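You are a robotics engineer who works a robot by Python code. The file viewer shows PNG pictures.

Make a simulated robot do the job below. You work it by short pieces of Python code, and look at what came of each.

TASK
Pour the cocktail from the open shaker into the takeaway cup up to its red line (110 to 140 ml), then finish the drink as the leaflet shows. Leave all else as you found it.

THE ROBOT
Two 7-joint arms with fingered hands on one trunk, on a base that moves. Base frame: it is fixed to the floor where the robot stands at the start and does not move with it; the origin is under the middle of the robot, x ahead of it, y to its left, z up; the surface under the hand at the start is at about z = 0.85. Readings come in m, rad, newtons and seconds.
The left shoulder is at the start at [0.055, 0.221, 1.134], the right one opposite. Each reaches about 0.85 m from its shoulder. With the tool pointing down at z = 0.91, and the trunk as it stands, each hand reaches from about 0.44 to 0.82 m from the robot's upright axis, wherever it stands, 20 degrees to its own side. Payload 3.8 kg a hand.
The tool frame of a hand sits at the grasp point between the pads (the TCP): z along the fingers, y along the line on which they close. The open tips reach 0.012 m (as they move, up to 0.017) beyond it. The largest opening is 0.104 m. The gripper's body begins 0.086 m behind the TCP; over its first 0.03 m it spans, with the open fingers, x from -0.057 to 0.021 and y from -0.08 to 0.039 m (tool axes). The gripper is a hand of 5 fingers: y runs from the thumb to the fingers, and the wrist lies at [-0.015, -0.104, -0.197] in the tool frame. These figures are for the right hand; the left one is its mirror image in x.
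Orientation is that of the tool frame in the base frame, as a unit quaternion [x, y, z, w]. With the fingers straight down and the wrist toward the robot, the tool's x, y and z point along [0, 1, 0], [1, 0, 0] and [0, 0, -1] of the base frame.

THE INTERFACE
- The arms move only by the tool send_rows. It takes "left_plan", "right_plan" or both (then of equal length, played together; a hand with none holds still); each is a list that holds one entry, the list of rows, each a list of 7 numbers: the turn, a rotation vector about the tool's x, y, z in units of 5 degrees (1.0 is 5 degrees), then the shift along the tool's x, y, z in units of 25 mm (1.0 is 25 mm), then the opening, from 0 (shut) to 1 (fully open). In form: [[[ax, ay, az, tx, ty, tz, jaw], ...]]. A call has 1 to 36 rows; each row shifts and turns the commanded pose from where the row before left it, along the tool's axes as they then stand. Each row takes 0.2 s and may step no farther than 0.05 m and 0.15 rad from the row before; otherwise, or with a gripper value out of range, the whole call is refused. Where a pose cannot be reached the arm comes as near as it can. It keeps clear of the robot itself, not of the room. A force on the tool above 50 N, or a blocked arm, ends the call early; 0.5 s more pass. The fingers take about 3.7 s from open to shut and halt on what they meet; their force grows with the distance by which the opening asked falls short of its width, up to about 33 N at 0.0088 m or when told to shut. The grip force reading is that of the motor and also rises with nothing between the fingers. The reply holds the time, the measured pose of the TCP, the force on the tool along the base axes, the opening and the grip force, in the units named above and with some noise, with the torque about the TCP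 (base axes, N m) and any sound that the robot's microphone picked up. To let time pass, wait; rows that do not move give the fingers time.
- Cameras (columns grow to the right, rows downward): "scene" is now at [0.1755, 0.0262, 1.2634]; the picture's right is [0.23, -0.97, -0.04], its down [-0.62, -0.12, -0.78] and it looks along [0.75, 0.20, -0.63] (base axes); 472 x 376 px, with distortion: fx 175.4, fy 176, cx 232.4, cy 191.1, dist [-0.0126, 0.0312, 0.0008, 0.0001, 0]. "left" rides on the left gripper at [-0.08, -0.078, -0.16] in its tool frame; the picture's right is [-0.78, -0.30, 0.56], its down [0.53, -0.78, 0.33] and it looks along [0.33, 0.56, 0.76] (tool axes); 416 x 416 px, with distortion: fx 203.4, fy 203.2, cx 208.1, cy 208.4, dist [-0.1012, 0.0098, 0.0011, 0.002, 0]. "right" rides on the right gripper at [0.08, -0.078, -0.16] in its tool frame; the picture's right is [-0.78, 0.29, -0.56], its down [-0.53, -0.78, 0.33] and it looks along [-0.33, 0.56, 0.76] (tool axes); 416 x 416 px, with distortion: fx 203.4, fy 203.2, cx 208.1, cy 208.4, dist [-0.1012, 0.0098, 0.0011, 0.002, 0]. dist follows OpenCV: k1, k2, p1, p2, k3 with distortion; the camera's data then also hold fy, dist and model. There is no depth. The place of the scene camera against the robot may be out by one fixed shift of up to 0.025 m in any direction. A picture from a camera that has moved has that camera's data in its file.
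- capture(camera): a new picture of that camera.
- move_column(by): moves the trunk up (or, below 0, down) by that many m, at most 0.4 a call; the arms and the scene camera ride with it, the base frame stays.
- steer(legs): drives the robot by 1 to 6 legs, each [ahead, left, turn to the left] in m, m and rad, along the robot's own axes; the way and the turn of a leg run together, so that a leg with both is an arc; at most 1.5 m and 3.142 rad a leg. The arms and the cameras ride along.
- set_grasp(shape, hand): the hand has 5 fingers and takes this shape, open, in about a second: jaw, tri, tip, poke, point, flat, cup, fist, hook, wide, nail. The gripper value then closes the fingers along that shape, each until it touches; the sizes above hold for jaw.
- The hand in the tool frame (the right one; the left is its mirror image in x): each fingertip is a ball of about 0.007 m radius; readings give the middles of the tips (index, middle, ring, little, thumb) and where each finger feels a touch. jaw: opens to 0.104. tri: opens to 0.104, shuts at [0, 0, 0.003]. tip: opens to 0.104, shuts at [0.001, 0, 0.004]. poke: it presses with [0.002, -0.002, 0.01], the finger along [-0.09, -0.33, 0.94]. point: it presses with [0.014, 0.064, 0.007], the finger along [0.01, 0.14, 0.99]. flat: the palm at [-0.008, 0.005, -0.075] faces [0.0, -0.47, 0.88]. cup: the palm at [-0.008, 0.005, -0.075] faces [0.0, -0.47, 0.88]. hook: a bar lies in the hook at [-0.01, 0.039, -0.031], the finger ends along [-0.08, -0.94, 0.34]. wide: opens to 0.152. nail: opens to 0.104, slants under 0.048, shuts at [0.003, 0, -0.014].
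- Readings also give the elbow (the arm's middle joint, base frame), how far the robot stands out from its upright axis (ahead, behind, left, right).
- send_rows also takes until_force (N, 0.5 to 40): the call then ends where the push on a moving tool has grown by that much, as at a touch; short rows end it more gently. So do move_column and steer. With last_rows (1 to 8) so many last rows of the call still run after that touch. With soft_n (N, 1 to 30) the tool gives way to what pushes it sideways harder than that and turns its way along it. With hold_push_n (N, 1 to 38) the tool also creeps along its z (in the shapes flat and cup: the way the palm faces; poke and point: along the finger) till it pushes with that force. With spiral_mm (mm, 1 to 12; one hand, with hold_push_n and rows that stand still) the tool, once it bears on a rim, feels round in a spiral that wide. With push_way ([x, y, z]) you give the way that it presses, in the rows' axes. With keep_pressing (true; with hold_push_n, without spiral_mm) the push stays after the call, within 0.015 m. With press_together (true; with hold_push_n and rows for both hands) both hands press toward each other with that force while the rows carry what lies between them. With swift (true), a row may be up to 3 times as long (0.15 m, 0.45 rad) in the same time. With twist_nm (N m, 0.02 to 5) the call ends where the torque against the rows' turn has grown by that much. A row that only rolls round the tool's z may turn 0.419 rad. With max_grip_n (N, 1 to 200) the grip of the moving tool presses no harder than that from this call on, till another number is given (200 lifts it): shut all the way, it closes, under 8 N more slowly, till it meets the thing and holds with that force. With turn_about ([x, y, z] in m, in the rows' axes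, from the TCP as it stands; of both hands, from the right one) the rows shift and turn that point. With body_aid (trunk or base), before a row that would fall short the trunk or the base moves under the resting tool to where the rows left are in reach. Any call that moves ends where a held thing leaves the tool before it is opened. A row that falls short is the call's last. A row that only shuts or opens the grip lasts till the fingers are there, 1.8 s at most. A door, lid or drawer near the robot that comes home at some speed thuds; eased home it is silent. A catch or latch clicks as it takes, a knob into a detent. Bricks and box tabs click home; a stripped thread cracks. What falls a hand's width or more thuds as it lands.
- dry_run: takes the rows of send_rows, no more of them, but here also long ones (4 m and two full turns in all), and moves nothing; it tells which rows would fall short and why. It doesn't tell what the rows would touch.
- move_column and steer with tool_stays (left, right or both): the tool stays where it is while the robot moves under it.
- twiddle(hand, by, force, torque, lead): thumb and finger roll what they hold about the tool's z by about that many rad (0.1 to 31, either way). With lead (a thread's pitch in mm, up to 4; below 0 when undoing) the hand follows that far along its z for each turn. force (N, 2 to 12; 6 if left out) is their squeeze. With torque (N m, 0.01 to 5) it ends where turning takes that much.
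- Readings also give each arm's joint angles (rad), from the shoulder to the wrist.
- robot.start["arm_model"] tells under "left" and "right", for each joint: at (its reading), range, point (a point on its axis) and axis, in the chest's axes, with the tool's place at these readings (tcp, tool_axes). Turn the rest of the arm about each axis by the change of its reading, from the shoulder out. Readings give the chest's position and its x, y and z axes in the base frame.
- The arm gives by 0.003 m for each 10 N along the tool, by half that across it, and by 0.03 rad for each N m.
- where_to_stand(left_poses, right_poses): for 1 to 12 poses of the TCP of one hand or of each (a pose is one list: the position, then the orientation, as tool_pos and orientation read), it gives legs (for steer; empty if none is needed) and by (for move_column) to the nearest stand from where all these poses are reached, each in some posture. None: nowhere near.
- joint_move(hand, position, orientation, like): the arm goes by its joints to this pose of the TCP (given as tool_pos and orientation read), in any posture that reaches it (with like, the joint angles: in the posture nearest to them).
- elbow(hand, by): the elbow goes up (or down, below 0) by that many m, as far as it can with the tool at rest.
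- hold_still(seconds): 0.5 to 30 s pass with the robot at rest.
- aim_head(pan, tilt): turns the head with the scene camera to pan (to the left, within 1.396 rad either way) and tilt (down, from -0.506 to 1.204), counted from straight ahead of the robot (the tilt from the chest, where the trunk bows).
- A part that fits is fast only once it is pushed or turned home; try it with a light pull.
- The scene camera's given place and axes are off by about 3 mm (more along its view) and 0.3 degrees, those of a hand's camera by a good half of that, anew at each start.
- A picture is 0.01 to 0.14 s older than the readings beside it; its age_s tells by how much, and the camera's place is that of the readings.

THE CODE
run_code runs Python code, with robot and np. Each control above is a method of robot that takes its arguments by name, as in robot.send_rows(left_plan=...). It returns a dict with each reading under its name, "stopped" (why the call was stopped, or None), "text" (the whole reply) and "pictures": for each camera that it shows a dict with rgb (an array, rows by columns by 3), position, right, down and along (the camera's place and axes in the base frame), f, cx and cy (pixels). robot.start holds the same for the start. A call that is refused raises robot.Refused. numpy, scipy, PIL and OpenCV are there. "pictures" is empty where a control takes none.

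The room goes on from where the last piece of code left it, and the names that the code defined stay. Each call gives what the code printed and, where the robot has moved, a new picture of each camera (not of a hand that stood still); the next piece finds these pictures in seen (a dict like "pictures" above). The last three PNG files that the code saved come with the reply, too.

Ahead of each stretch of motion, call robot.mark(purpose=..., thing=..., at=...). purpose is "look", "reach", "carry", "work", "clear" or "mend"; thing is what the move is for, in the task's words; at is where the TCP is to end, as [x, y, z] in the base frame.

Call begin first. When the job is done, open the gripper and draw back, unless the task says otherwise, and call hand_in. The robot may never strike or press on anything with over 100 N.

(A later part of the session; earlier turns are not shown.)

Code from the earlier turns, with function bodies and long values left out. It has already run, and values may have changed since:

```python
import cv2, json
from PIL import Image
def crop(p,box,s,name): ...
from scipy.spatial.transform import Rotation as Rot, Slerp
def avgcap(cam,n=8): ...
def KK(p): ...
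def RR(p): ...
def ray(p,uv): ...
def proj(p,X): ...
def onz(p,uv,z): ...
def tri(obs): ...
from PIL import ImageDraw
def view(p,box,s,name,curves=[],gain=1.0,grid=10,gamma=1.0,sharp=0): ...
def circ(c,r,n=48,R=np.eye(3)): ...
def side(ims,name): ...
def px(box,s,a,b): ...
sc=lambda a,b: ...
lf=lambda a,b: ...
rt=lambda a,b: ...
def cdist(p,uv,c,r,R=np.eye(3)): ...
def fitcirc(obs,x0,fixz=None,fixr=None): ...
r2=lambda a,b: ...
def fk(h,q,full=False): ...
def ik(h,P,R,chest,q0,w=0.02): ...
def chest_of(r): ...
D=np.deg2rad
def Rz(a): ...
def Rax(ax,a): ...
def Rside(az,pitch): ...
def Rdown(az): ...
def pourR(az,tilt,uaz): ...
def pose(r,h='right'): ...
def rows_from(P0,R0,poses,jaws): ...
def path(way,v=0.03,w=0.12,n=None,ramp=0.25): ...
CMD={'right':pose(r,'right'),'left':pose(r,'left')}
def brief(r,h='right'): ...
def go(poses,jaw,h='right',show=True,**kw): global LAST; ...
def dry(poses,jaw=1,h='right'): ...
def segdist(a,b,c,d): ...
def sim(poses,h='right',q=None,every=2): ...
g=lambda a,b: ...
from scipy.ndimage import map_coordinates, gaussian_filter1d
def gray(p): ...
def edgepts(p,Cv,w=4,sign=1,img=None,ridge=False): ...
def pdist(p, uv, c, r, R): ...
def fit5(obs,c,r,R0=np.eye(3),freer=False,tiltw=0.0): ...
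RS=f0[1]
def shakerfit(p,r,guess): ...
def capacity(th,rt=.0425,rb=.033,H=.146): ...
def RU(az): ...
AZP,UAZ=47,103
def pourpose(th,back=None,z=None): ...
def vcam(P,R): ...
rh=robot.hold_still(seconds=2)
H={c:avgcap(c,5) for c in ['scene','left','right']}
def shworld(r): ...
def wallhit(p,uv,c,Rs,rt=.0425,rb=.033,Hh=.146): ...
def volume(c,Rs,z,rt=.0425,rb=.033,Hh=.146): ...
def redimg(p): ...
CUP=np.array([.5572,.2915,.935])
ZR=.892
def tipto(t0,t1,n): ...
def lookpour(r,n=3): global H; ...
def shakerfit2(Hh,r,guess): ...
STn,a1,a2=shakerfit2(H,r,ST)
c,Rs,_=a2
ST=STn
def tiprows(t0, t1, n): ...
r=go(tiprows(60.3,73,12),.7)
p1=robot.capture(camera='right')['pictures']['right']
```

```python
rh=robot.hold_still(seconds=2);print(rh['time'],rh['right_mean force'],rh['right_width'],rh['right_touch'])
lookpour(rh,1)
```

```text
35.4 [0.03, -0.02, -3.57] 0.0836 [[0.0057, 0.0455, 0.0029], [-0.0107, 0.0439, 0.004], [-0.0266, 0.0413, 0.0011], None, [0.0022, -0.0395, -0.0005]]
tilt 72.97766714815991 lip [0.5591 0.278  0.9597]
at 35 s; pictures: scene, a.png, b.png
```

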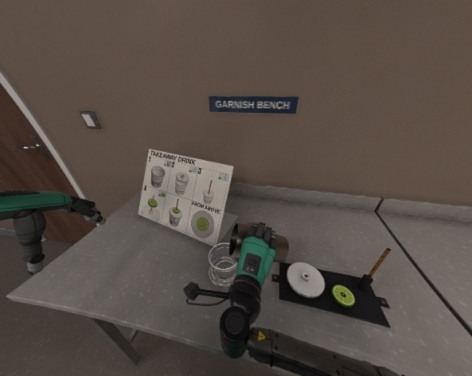

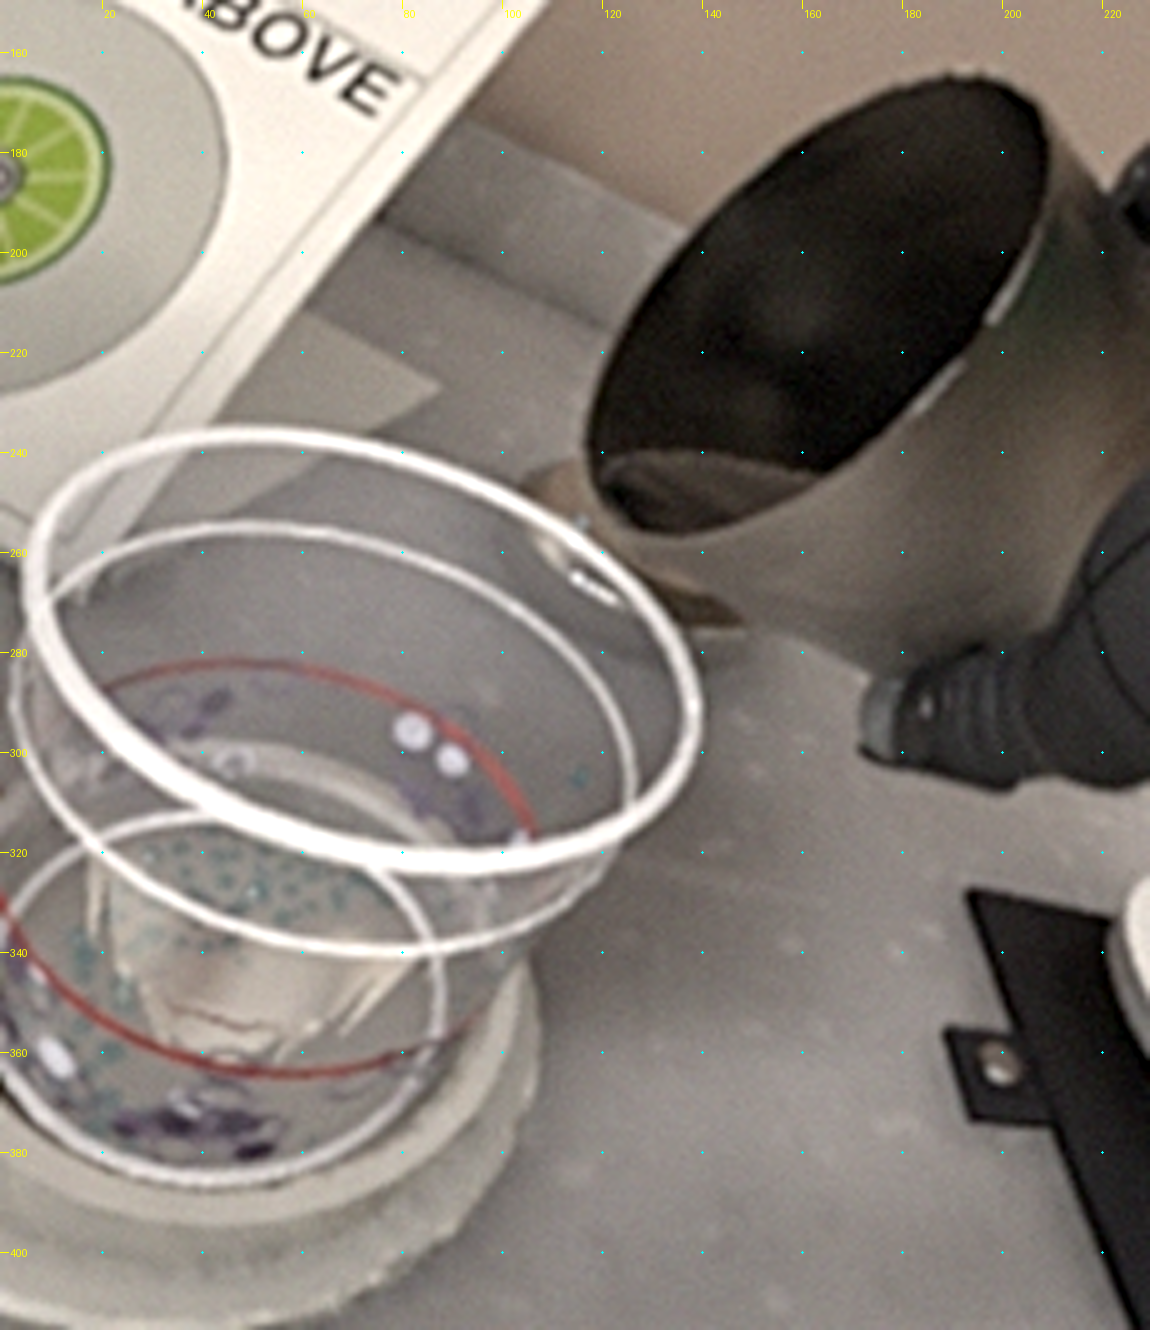

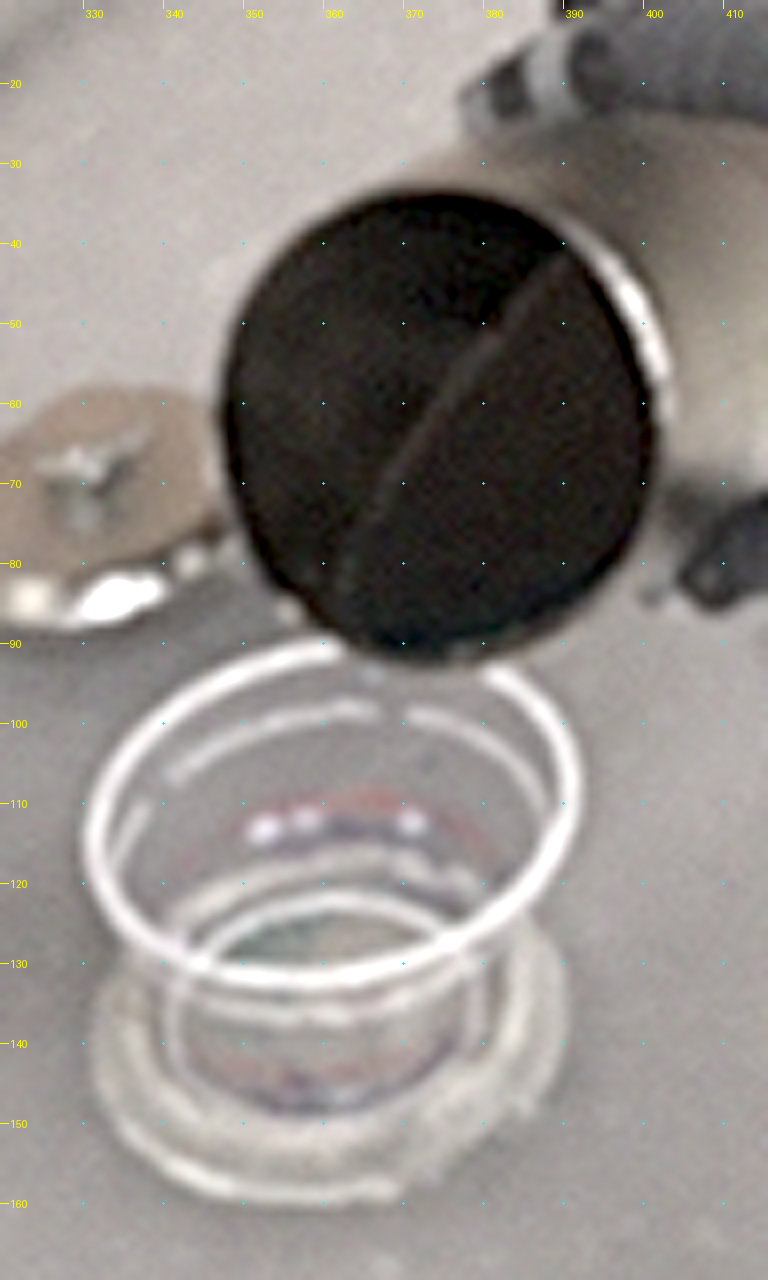

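```python
print('drop',tri([(H['right'],px((0,150),5,578,778)),(H['left'],px((320,10),8,427,762))]))
REF=avgcap('right',3);REFL=avgcap('left',3)
rh=robot.hold_still(seconds=3);print(rh['time'],rh['right_mean force'])
def pourpose(th,back=None,z=None):
    u=Rz(UAZ)@[1,0,0];R0=RU(AZP);lip=ST[0]+RS*(R0.T@u)
    R=Rax(np.cross([0,0,1],u),th)@R0
    if z is None: z=np.interp(th,[0,20,40,50,60,70,80,90],[1.07,1.05,1.01,.988,.968,.960,.954,.950])
    if back is None: back=np.interp(th,[0,40,55,73,77,90],[.05,.02,.014,.014,.009,.009])
    L=np.r_[CUP[:2],z]-u*back
    return L-R@lip,R
CMD['right']=pose(rh)
robot.mark(purpose='work',thing='pour the cocktail from the shaker into the takeaway cup',at=pourpose(78)[0].tolist())
r=go(tiprows(73,78,6),.7)
p1=robot.capture(camera='right')['pictures']['right']
rh=robot.hold_still(seconds=2);print(rh['time'],rh['right_mean force'])
lookpour(rh,1)
view(p1,(0,150,230,416),4,'c.png',gain=1.7,grid=20,gamma=.85)
```

```text
drop (array([0.5711, 0.253 , 0.9036]), [array([ 1.8, -0.9]), array([-0.4,  0.9])])
38.4 [0.12, 0.1, -3.76]
t 40.1 stopped None
 pos [0.5765 0.2116 0.9816] err mm [-1.3 -0.1 -0.8] rot err deg [-0.23  0.08  0.  ]
  right_force: [0.3, -0.1, -2.7]
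  right_wrist_torque: [0.04, 0.04, -0.01]
  right_width: 0.0836
  right_finger_force: 33.2
  right_fingertips: [[0.0051, 0.0484, 0.0048], [-0.0103, 0.0475, 0.0039], [-0.0279, 0.0454, 0.0], [-0.0426, 0.0462, -0.0133], [0.0022, -0.0436, 0.0038]]
  right_touch: [[0.0064, 0.0448, 0.0025], [-0.0107, 0.0441, 0.0046], [-0.0276, 0.041, 0.0013], -, [0.0024, -0.0407, -0.0011]]
  right_joint angles: [0.862, 0.255, -1.58, 1.817, -0.785, -1.676, 1.569]
  right_elbow: [0.3328, -0.1108, 1.0407]
  right joints allow a turn about the tool's z of: [1.222, -5.236]
  chest position: [0.0863, 0.1563, 1.2413]
42.4 [-0.04, 0.08, -3.17]
tilt 78.20376713737852 lip [0.5568 0.2821 0.9562]
at 43 s; pictures: scene, right, a.png, b.png, c.png
```

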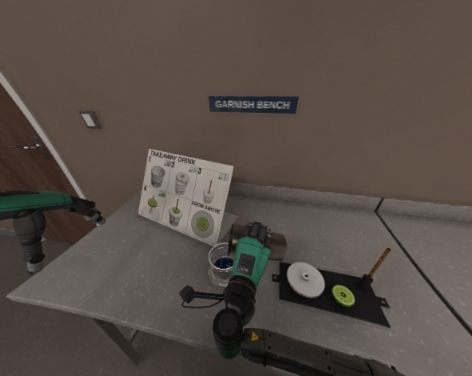

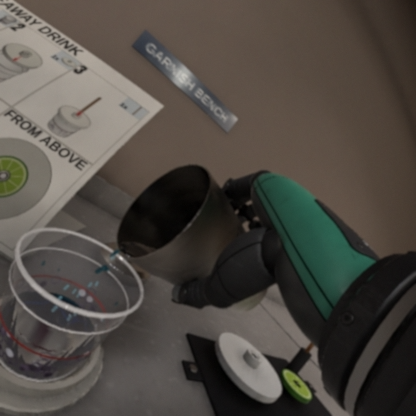

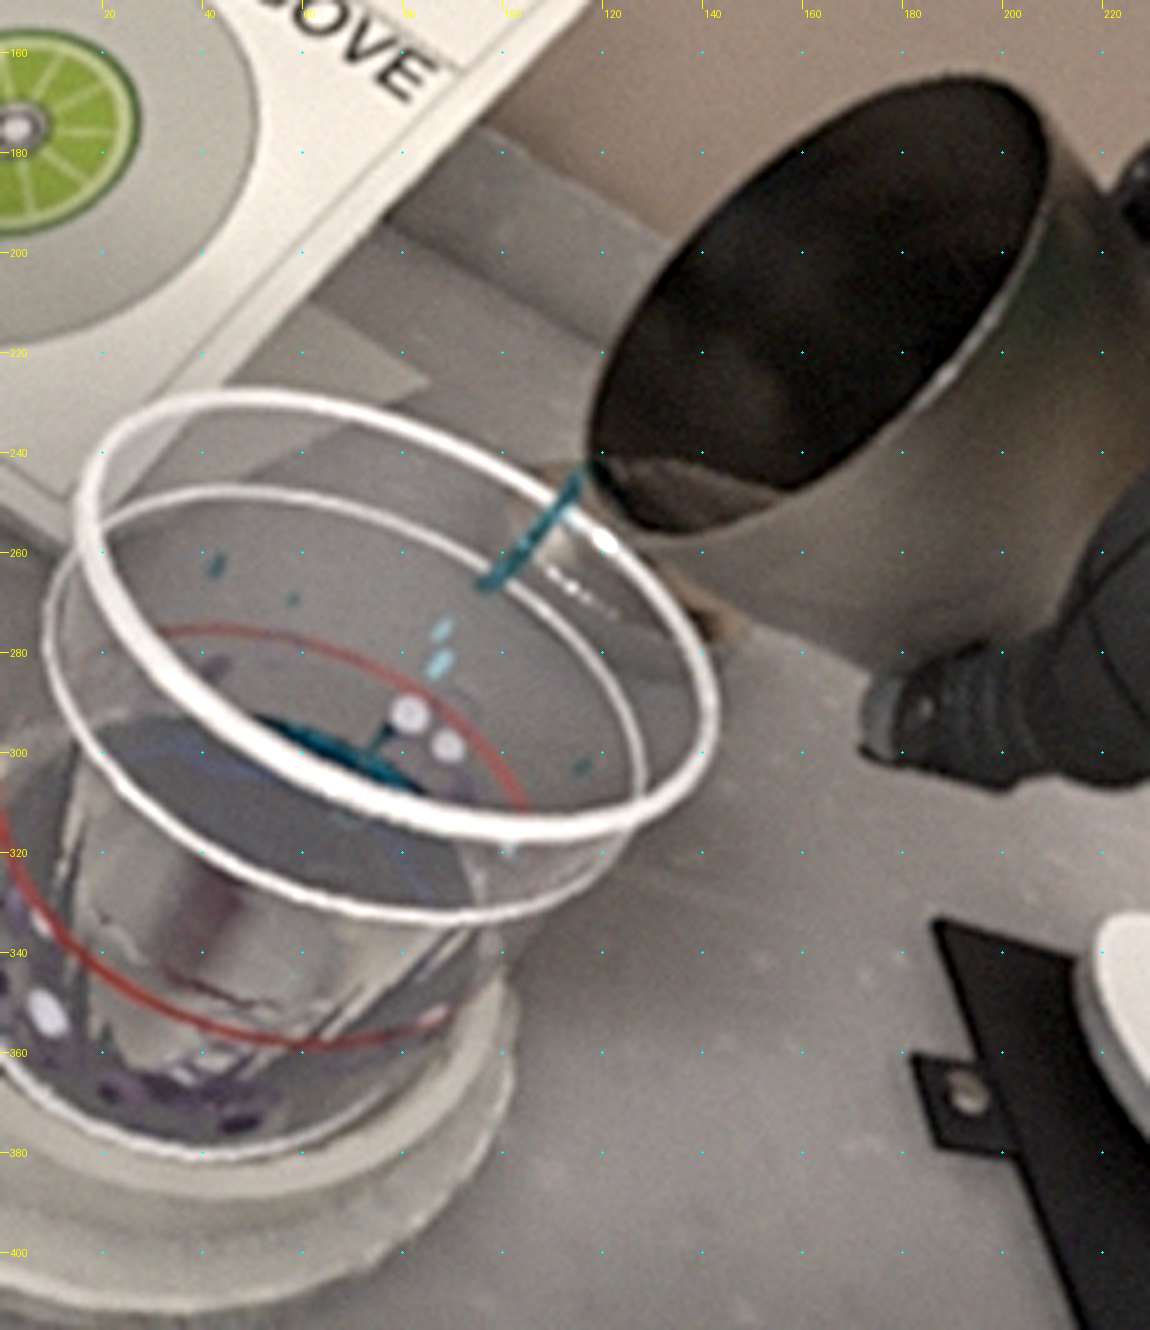

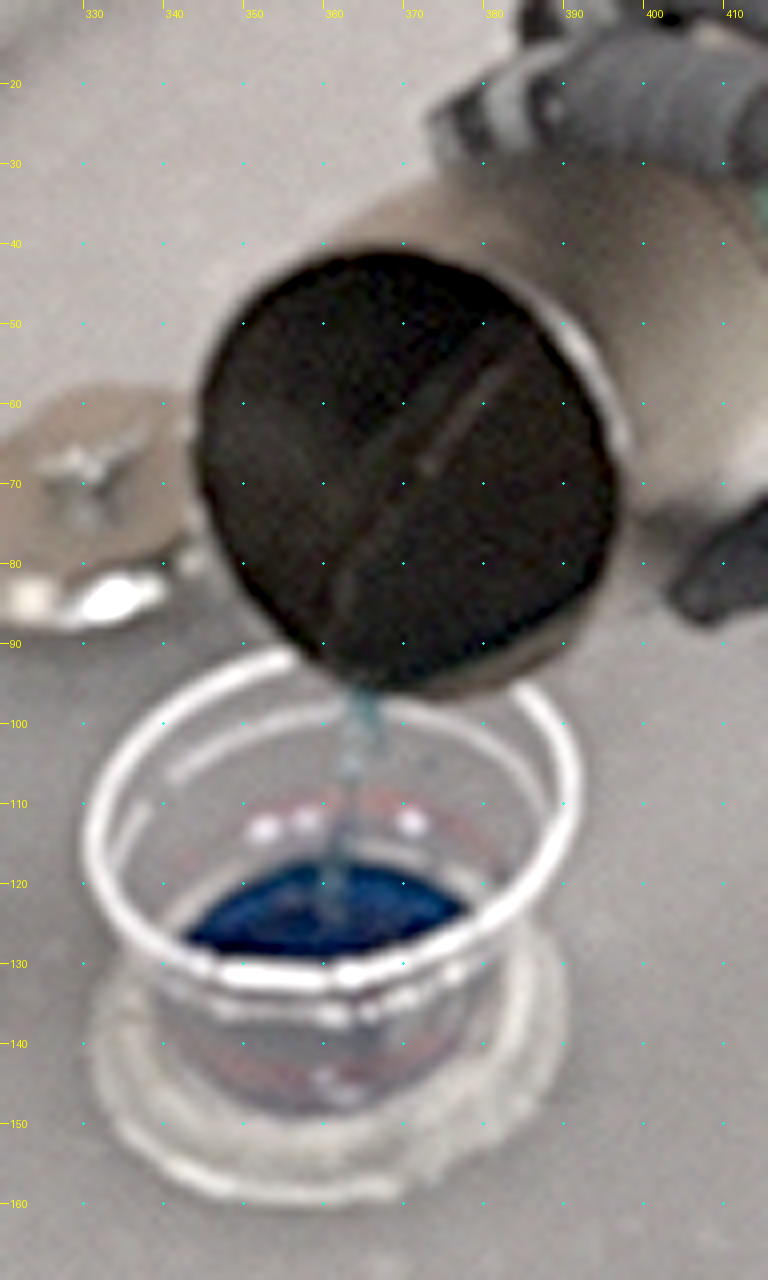

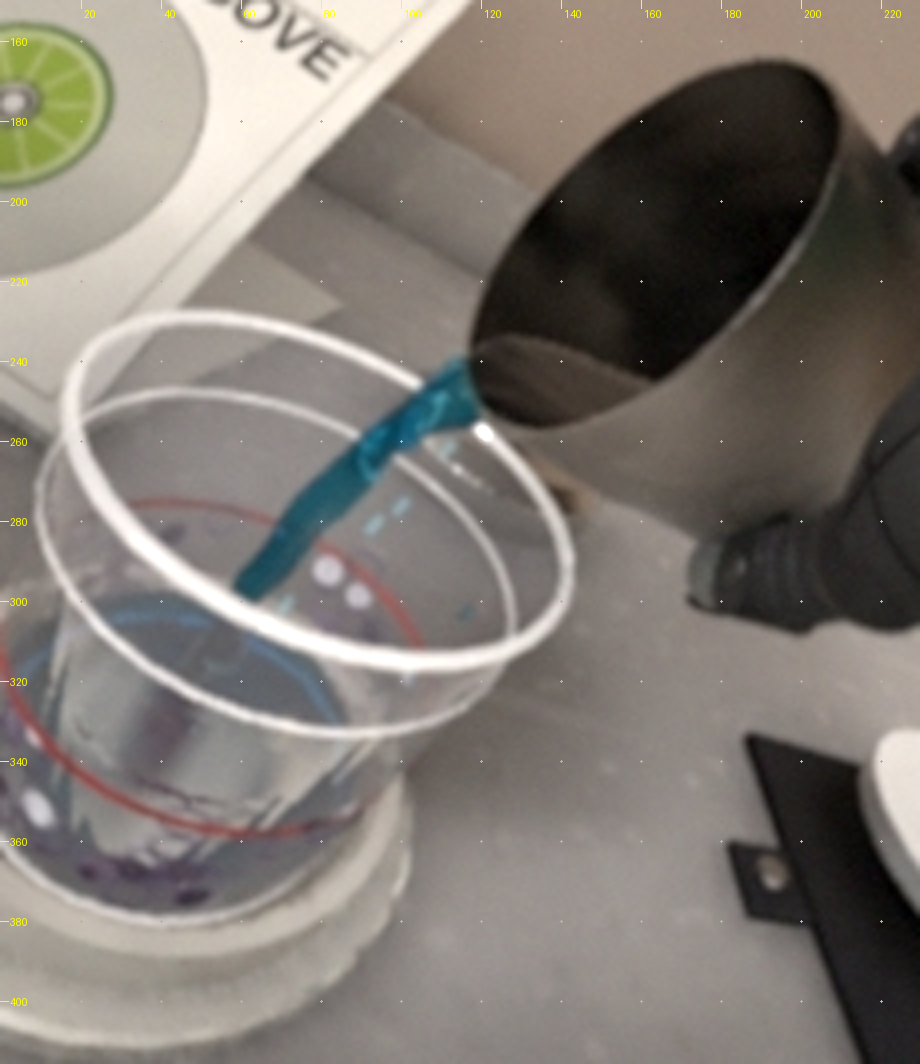

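```python
def cupr(z): return np.interp(z,[.861,.935],[.0339,.0452])
def unwrap(p,span=70):
    az0=np.arctan2(*(CUP[:2]-p['position'][:2])[::-1])
    zs=np.arange(.945,.855,-.00025);az=az0+D(np.linspace(span,-span,281))
    Z,Aa=np.meshgrid(zs,az,indexing='ij');X=np.stack([CUP[0]+cupr(Z)*np.cos(Aa),CUP[1]+cupr(Z)*np.sin(Aa),Z],-1)
    U=proj(p,X.reshape(-1,3)).reshape(*Z.shape,2).astype(np.float32)
    return cv2.remap(np.asarray(p['rgb'],np.float32),U[...,0],U[...,1],cv2.INTER_CUBIC),zs
def cupvol(z):
    zz=np.linspace(.862,z,100);return np.mean(np.pi*(cupr(zz))**2)*(z-.862)*1e6
def level(p):
    W,zs=unwrap(p);m=np.median(W[:,100:180],1)
    red=m[:,0]-(m[:,1]+m[:,2])/2;sel=(zs>.885)&(zs<.90);zr=zs[sel][red[sel].argmax()]
    g=gaussian_filter1d(m[:,0]-0*m[:,2],3,order=1);sel=(zs<.91)&(np.roll(m[:,2]-m[:,0],-10)>8)
    zl=zs[sel][g[sel].argmin()] if sel.any() else np.nan
    I=Image.fromarray(np.clip(cv2.resize(W,None,fx=2,fy=2)*1.7,0,255).astype(np.uint8));Dd=ImageDraw.Draw(I)
    for z in np.arange(.86,.945,.005):
        y=(.945-z)/.00025*2;Dd.line([0,y,10,y],fill='yellow');Dd.text((12,y-5),'%.3f'%z,fill='yellow')
    print('red z %.4f level z %.4f  diff mm %.1f  ~ml %.0f (red %.0f)'%(zr,zl,(zl-zr)*1e3,cupvol(ZR+zl-zr),cupvol(ZR)))
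    return I
rh=robot.hold_still(seconds=2);print(rh['time'],rh['right_mean force'])
lookpour(rh,2)
side([level(H['right']),level(H['left'])],'c.png')
```

```text
48.7 [0.03, 0.06, -2.74]
tilt 78.20376713737852 lip [0.5568 0.2821 0.9563]
red z 0.8885 level z 0.8768  diff mm -11.7  ~ml 72 (red 125)
red z 0.8933 level z 0.8798  diff mm -13.5  ~ml 65 (red 125)
at 50 s; pictures: scene, a.png, b.png, c.png
```

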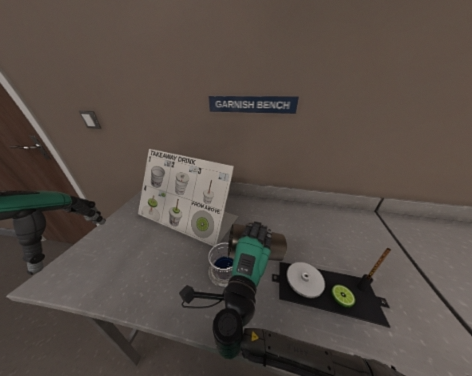

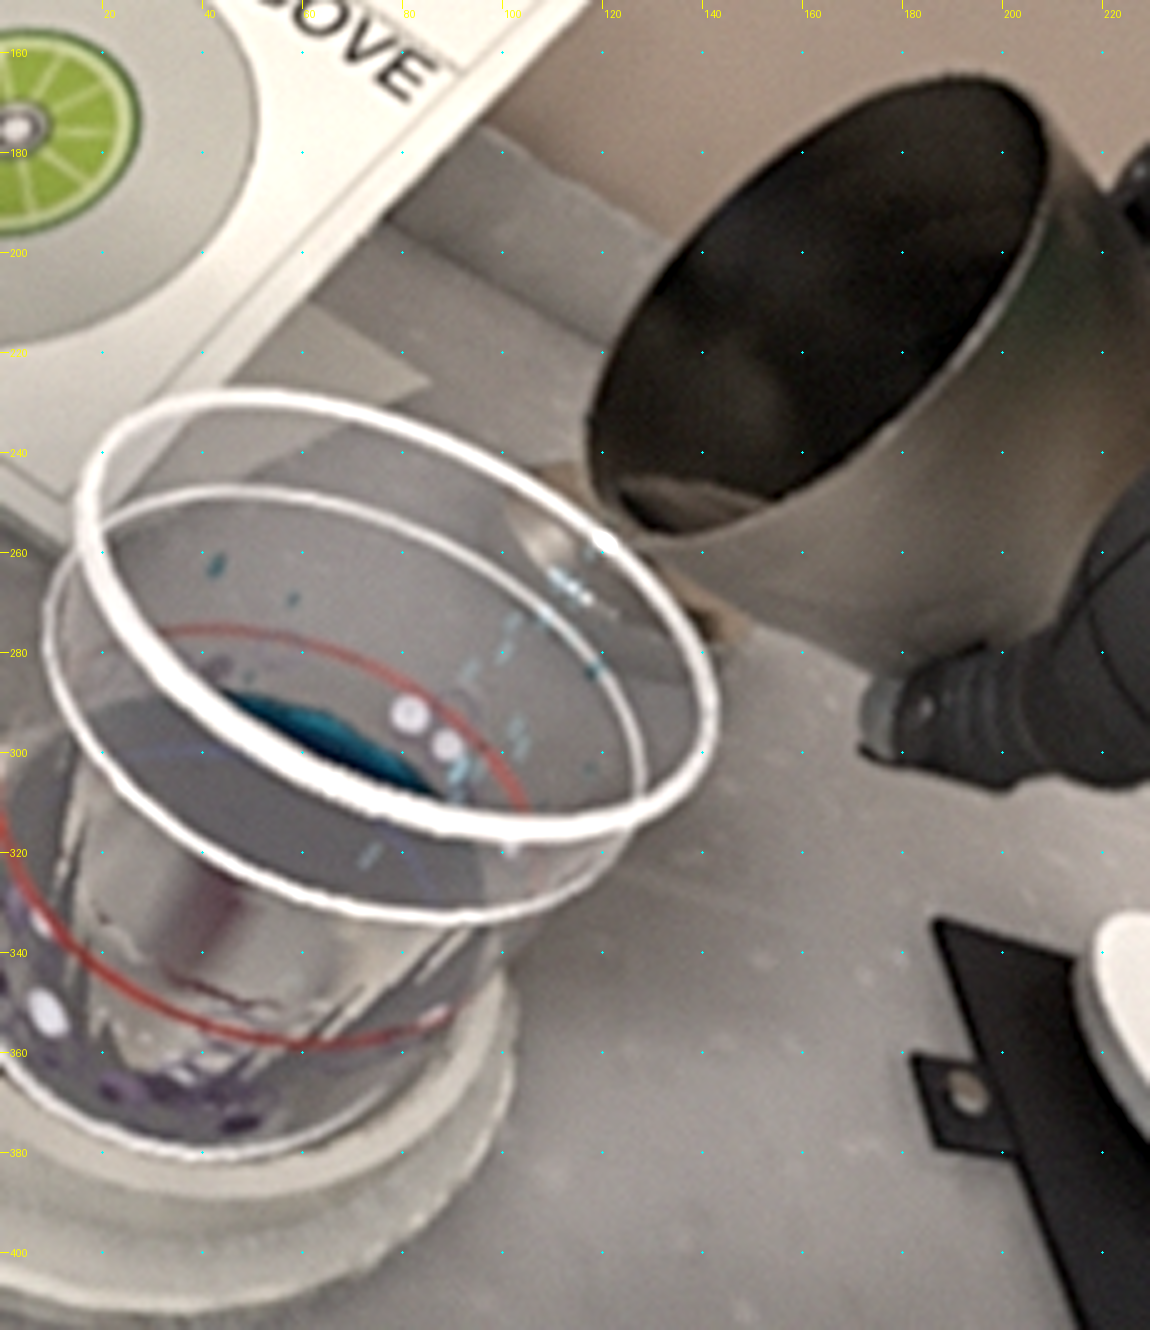

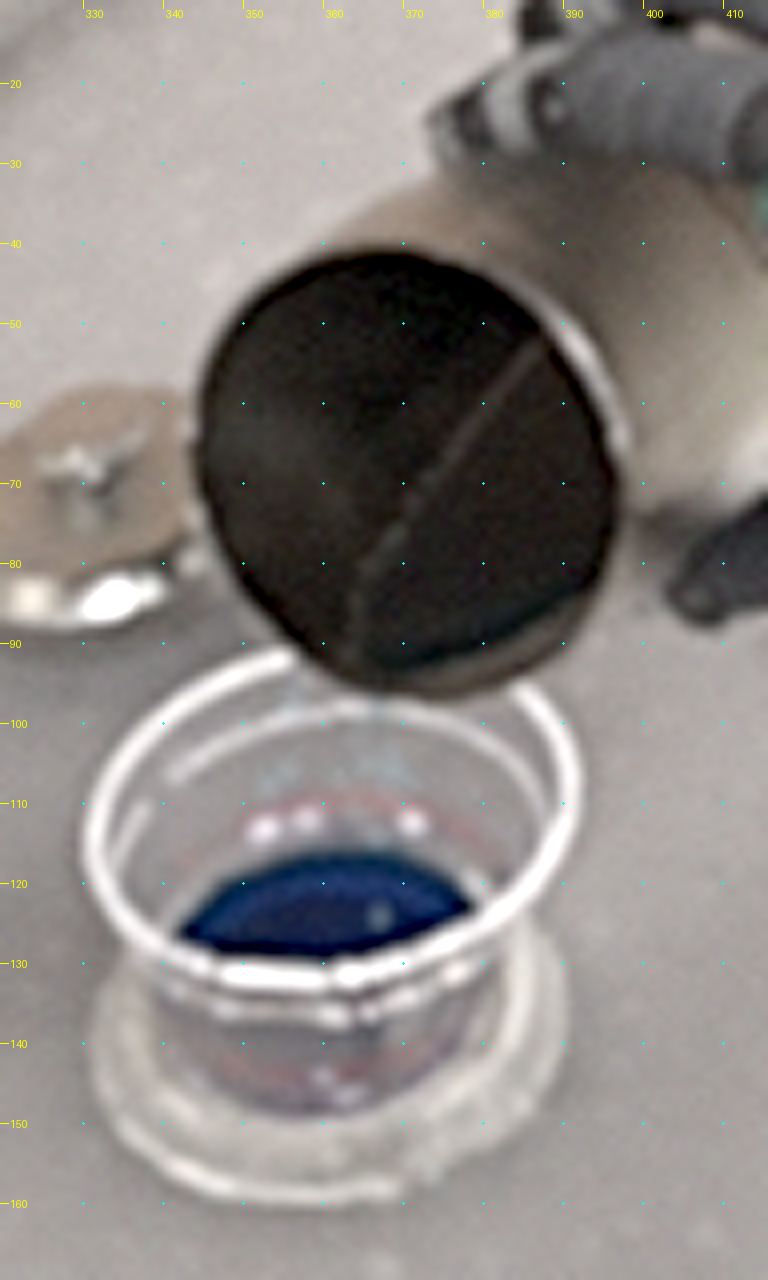

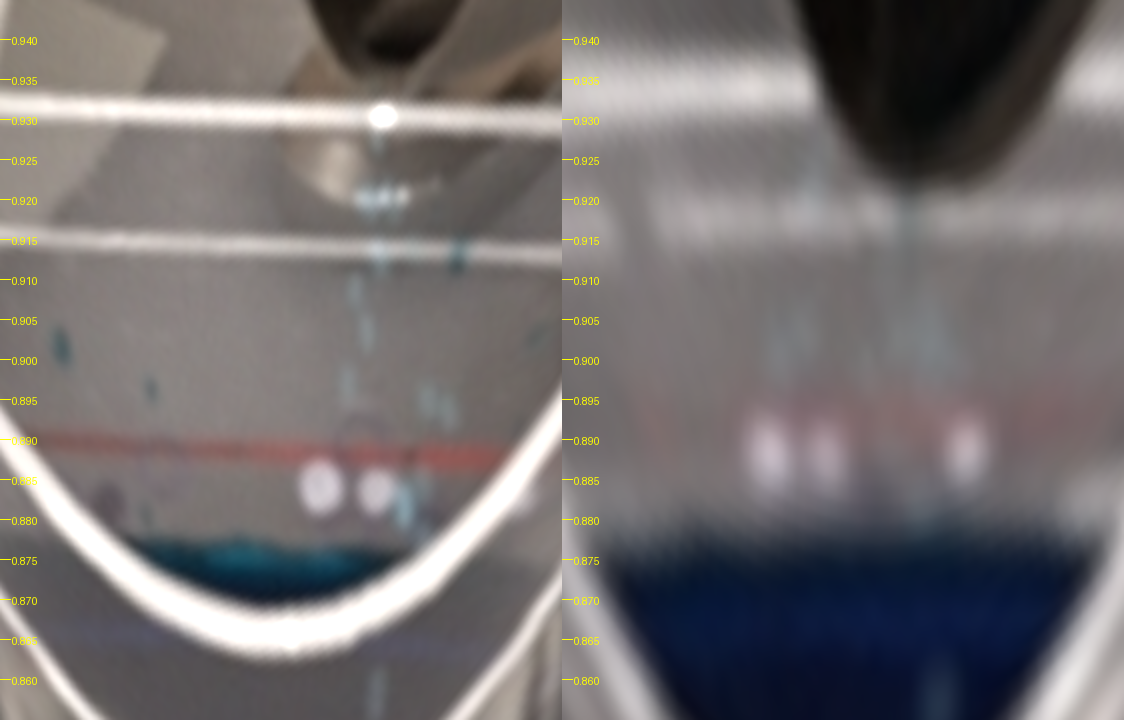

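```python
CMD['right']=pose(rh)
robot.mark(purpose='work',thing='pour the cocktail from the shaker into the takeaway cup',at=pourpose(81)[0].tolist())
r=go(tiprows(78.2,80.9,4),.7,show=False)
rh=robot.hold_still(seconds=2.5);print(rh['time'],rh['right_mean force'])
level(robot.capture(camera='right')['pictures']['right'])
rh=robot.hold_still(seconds=2.5);print(rh['time'],rh['right_mean force'])
lookpour(rh,1)
side([level(H['right']),level(H['left'])],'c.png')
```

```text
53.6 [-0.08, 0.06, -2.8]
red z 0.8885 level z 0.8808  diff mm -7.7  ~ml 89 (red 125)
56.5 [0.05, -0.07, -2.75]
tilt 80.56812567398192 lip [0.5588 0.2831 0.953 ]
red z 0.8888 level z 0.8840  diff mm -4.7  ~ml 103 (red 125)
red z 0.8933 level z 0.8848  diff mm -8.5  ~ml 86 (red 125)
at 57 s; pictures: scene, right, a.png, b.png, c.png
```

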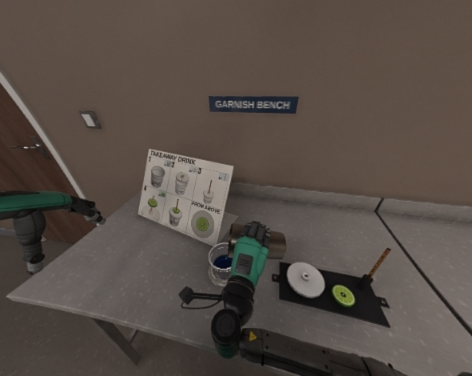

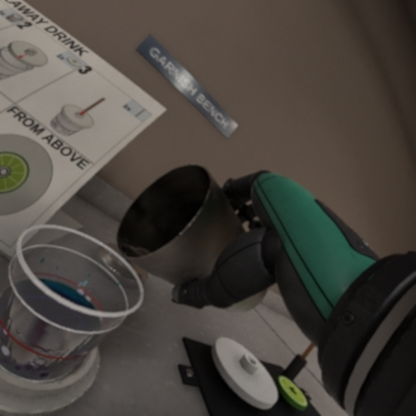

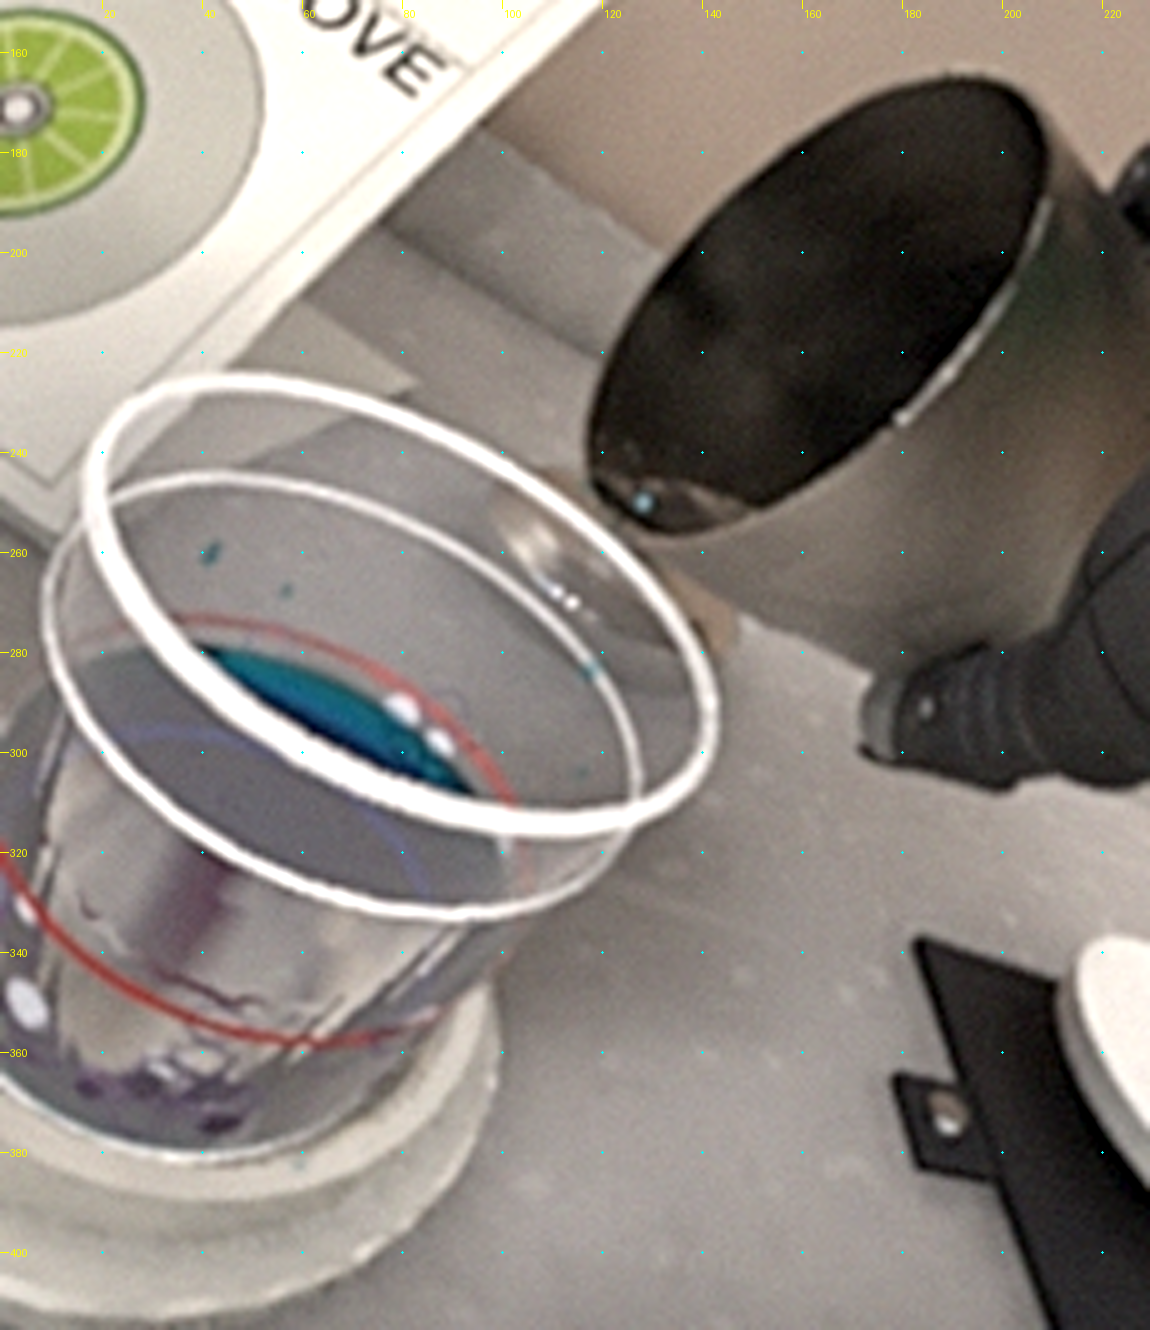

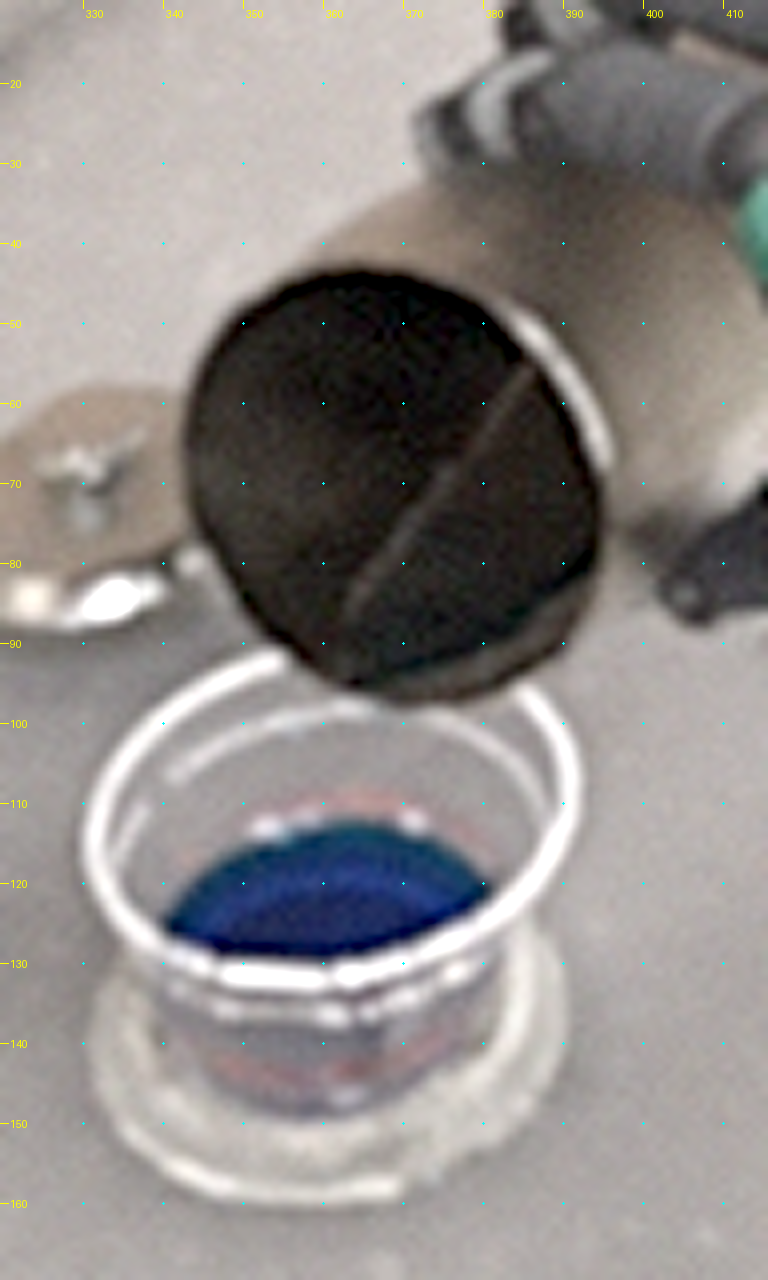

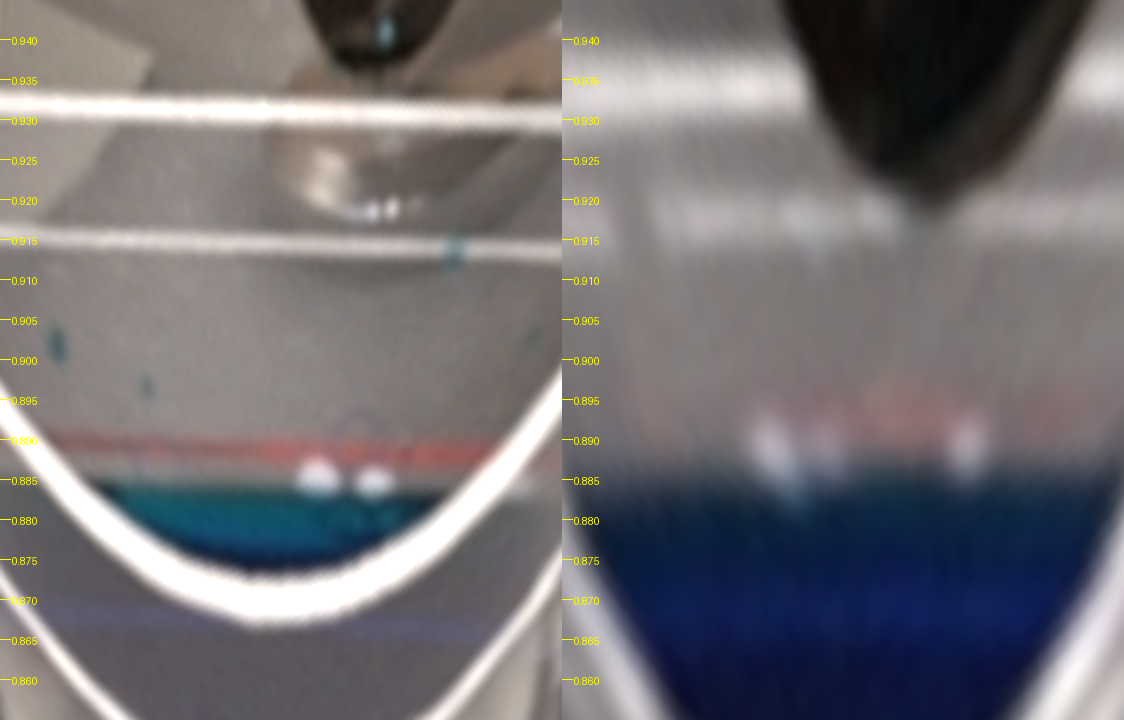

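```python
level(avgcap('right',2))
CMD['right']=pose(rh)
robot.mark(purpose='work',thing='pour the cocktail from the shaker into the takeaway cup',at=pourpose(82.2)[0].tolist())
r=go(tiprows(80.6,82.1,3),.7,show=False)
rh=robot.hold_still(seconds=3);print(rh['time'],rh['right_mean force'])
level(robot.capture(camera='right')['pictures']['right'])
rh=robot.hold_still(seconds=2.5);print(rh['time'],rh['right_mean force'])
lookpour(rh,1)
side([level(H['right']),level(H['left'])],'c.png')
```

```text
red z 0.8885 level z 0.8845  diff mm -4.0  ~ml 106 (red 125)
65.4 [0.14, -0.04, -2.33]
red z 0.8885 level z 0.8868  diff mm -1.7  ~ml 117 (red 125)
68.3 [-0.16, -0.02, -2.55]
tilt 82.15417593056102 lip [0.5577 0.2824 0.9543]
red z 0.8885 level z 0.8868  diff mm -1.7  ~ml 117 (red 125)
red z 0.8930 level z 0.8895  diff mm -3.5  ~ml 108 (red 125)
at 69 s; pictures: scene, right, a.png, b.png, c.png
```

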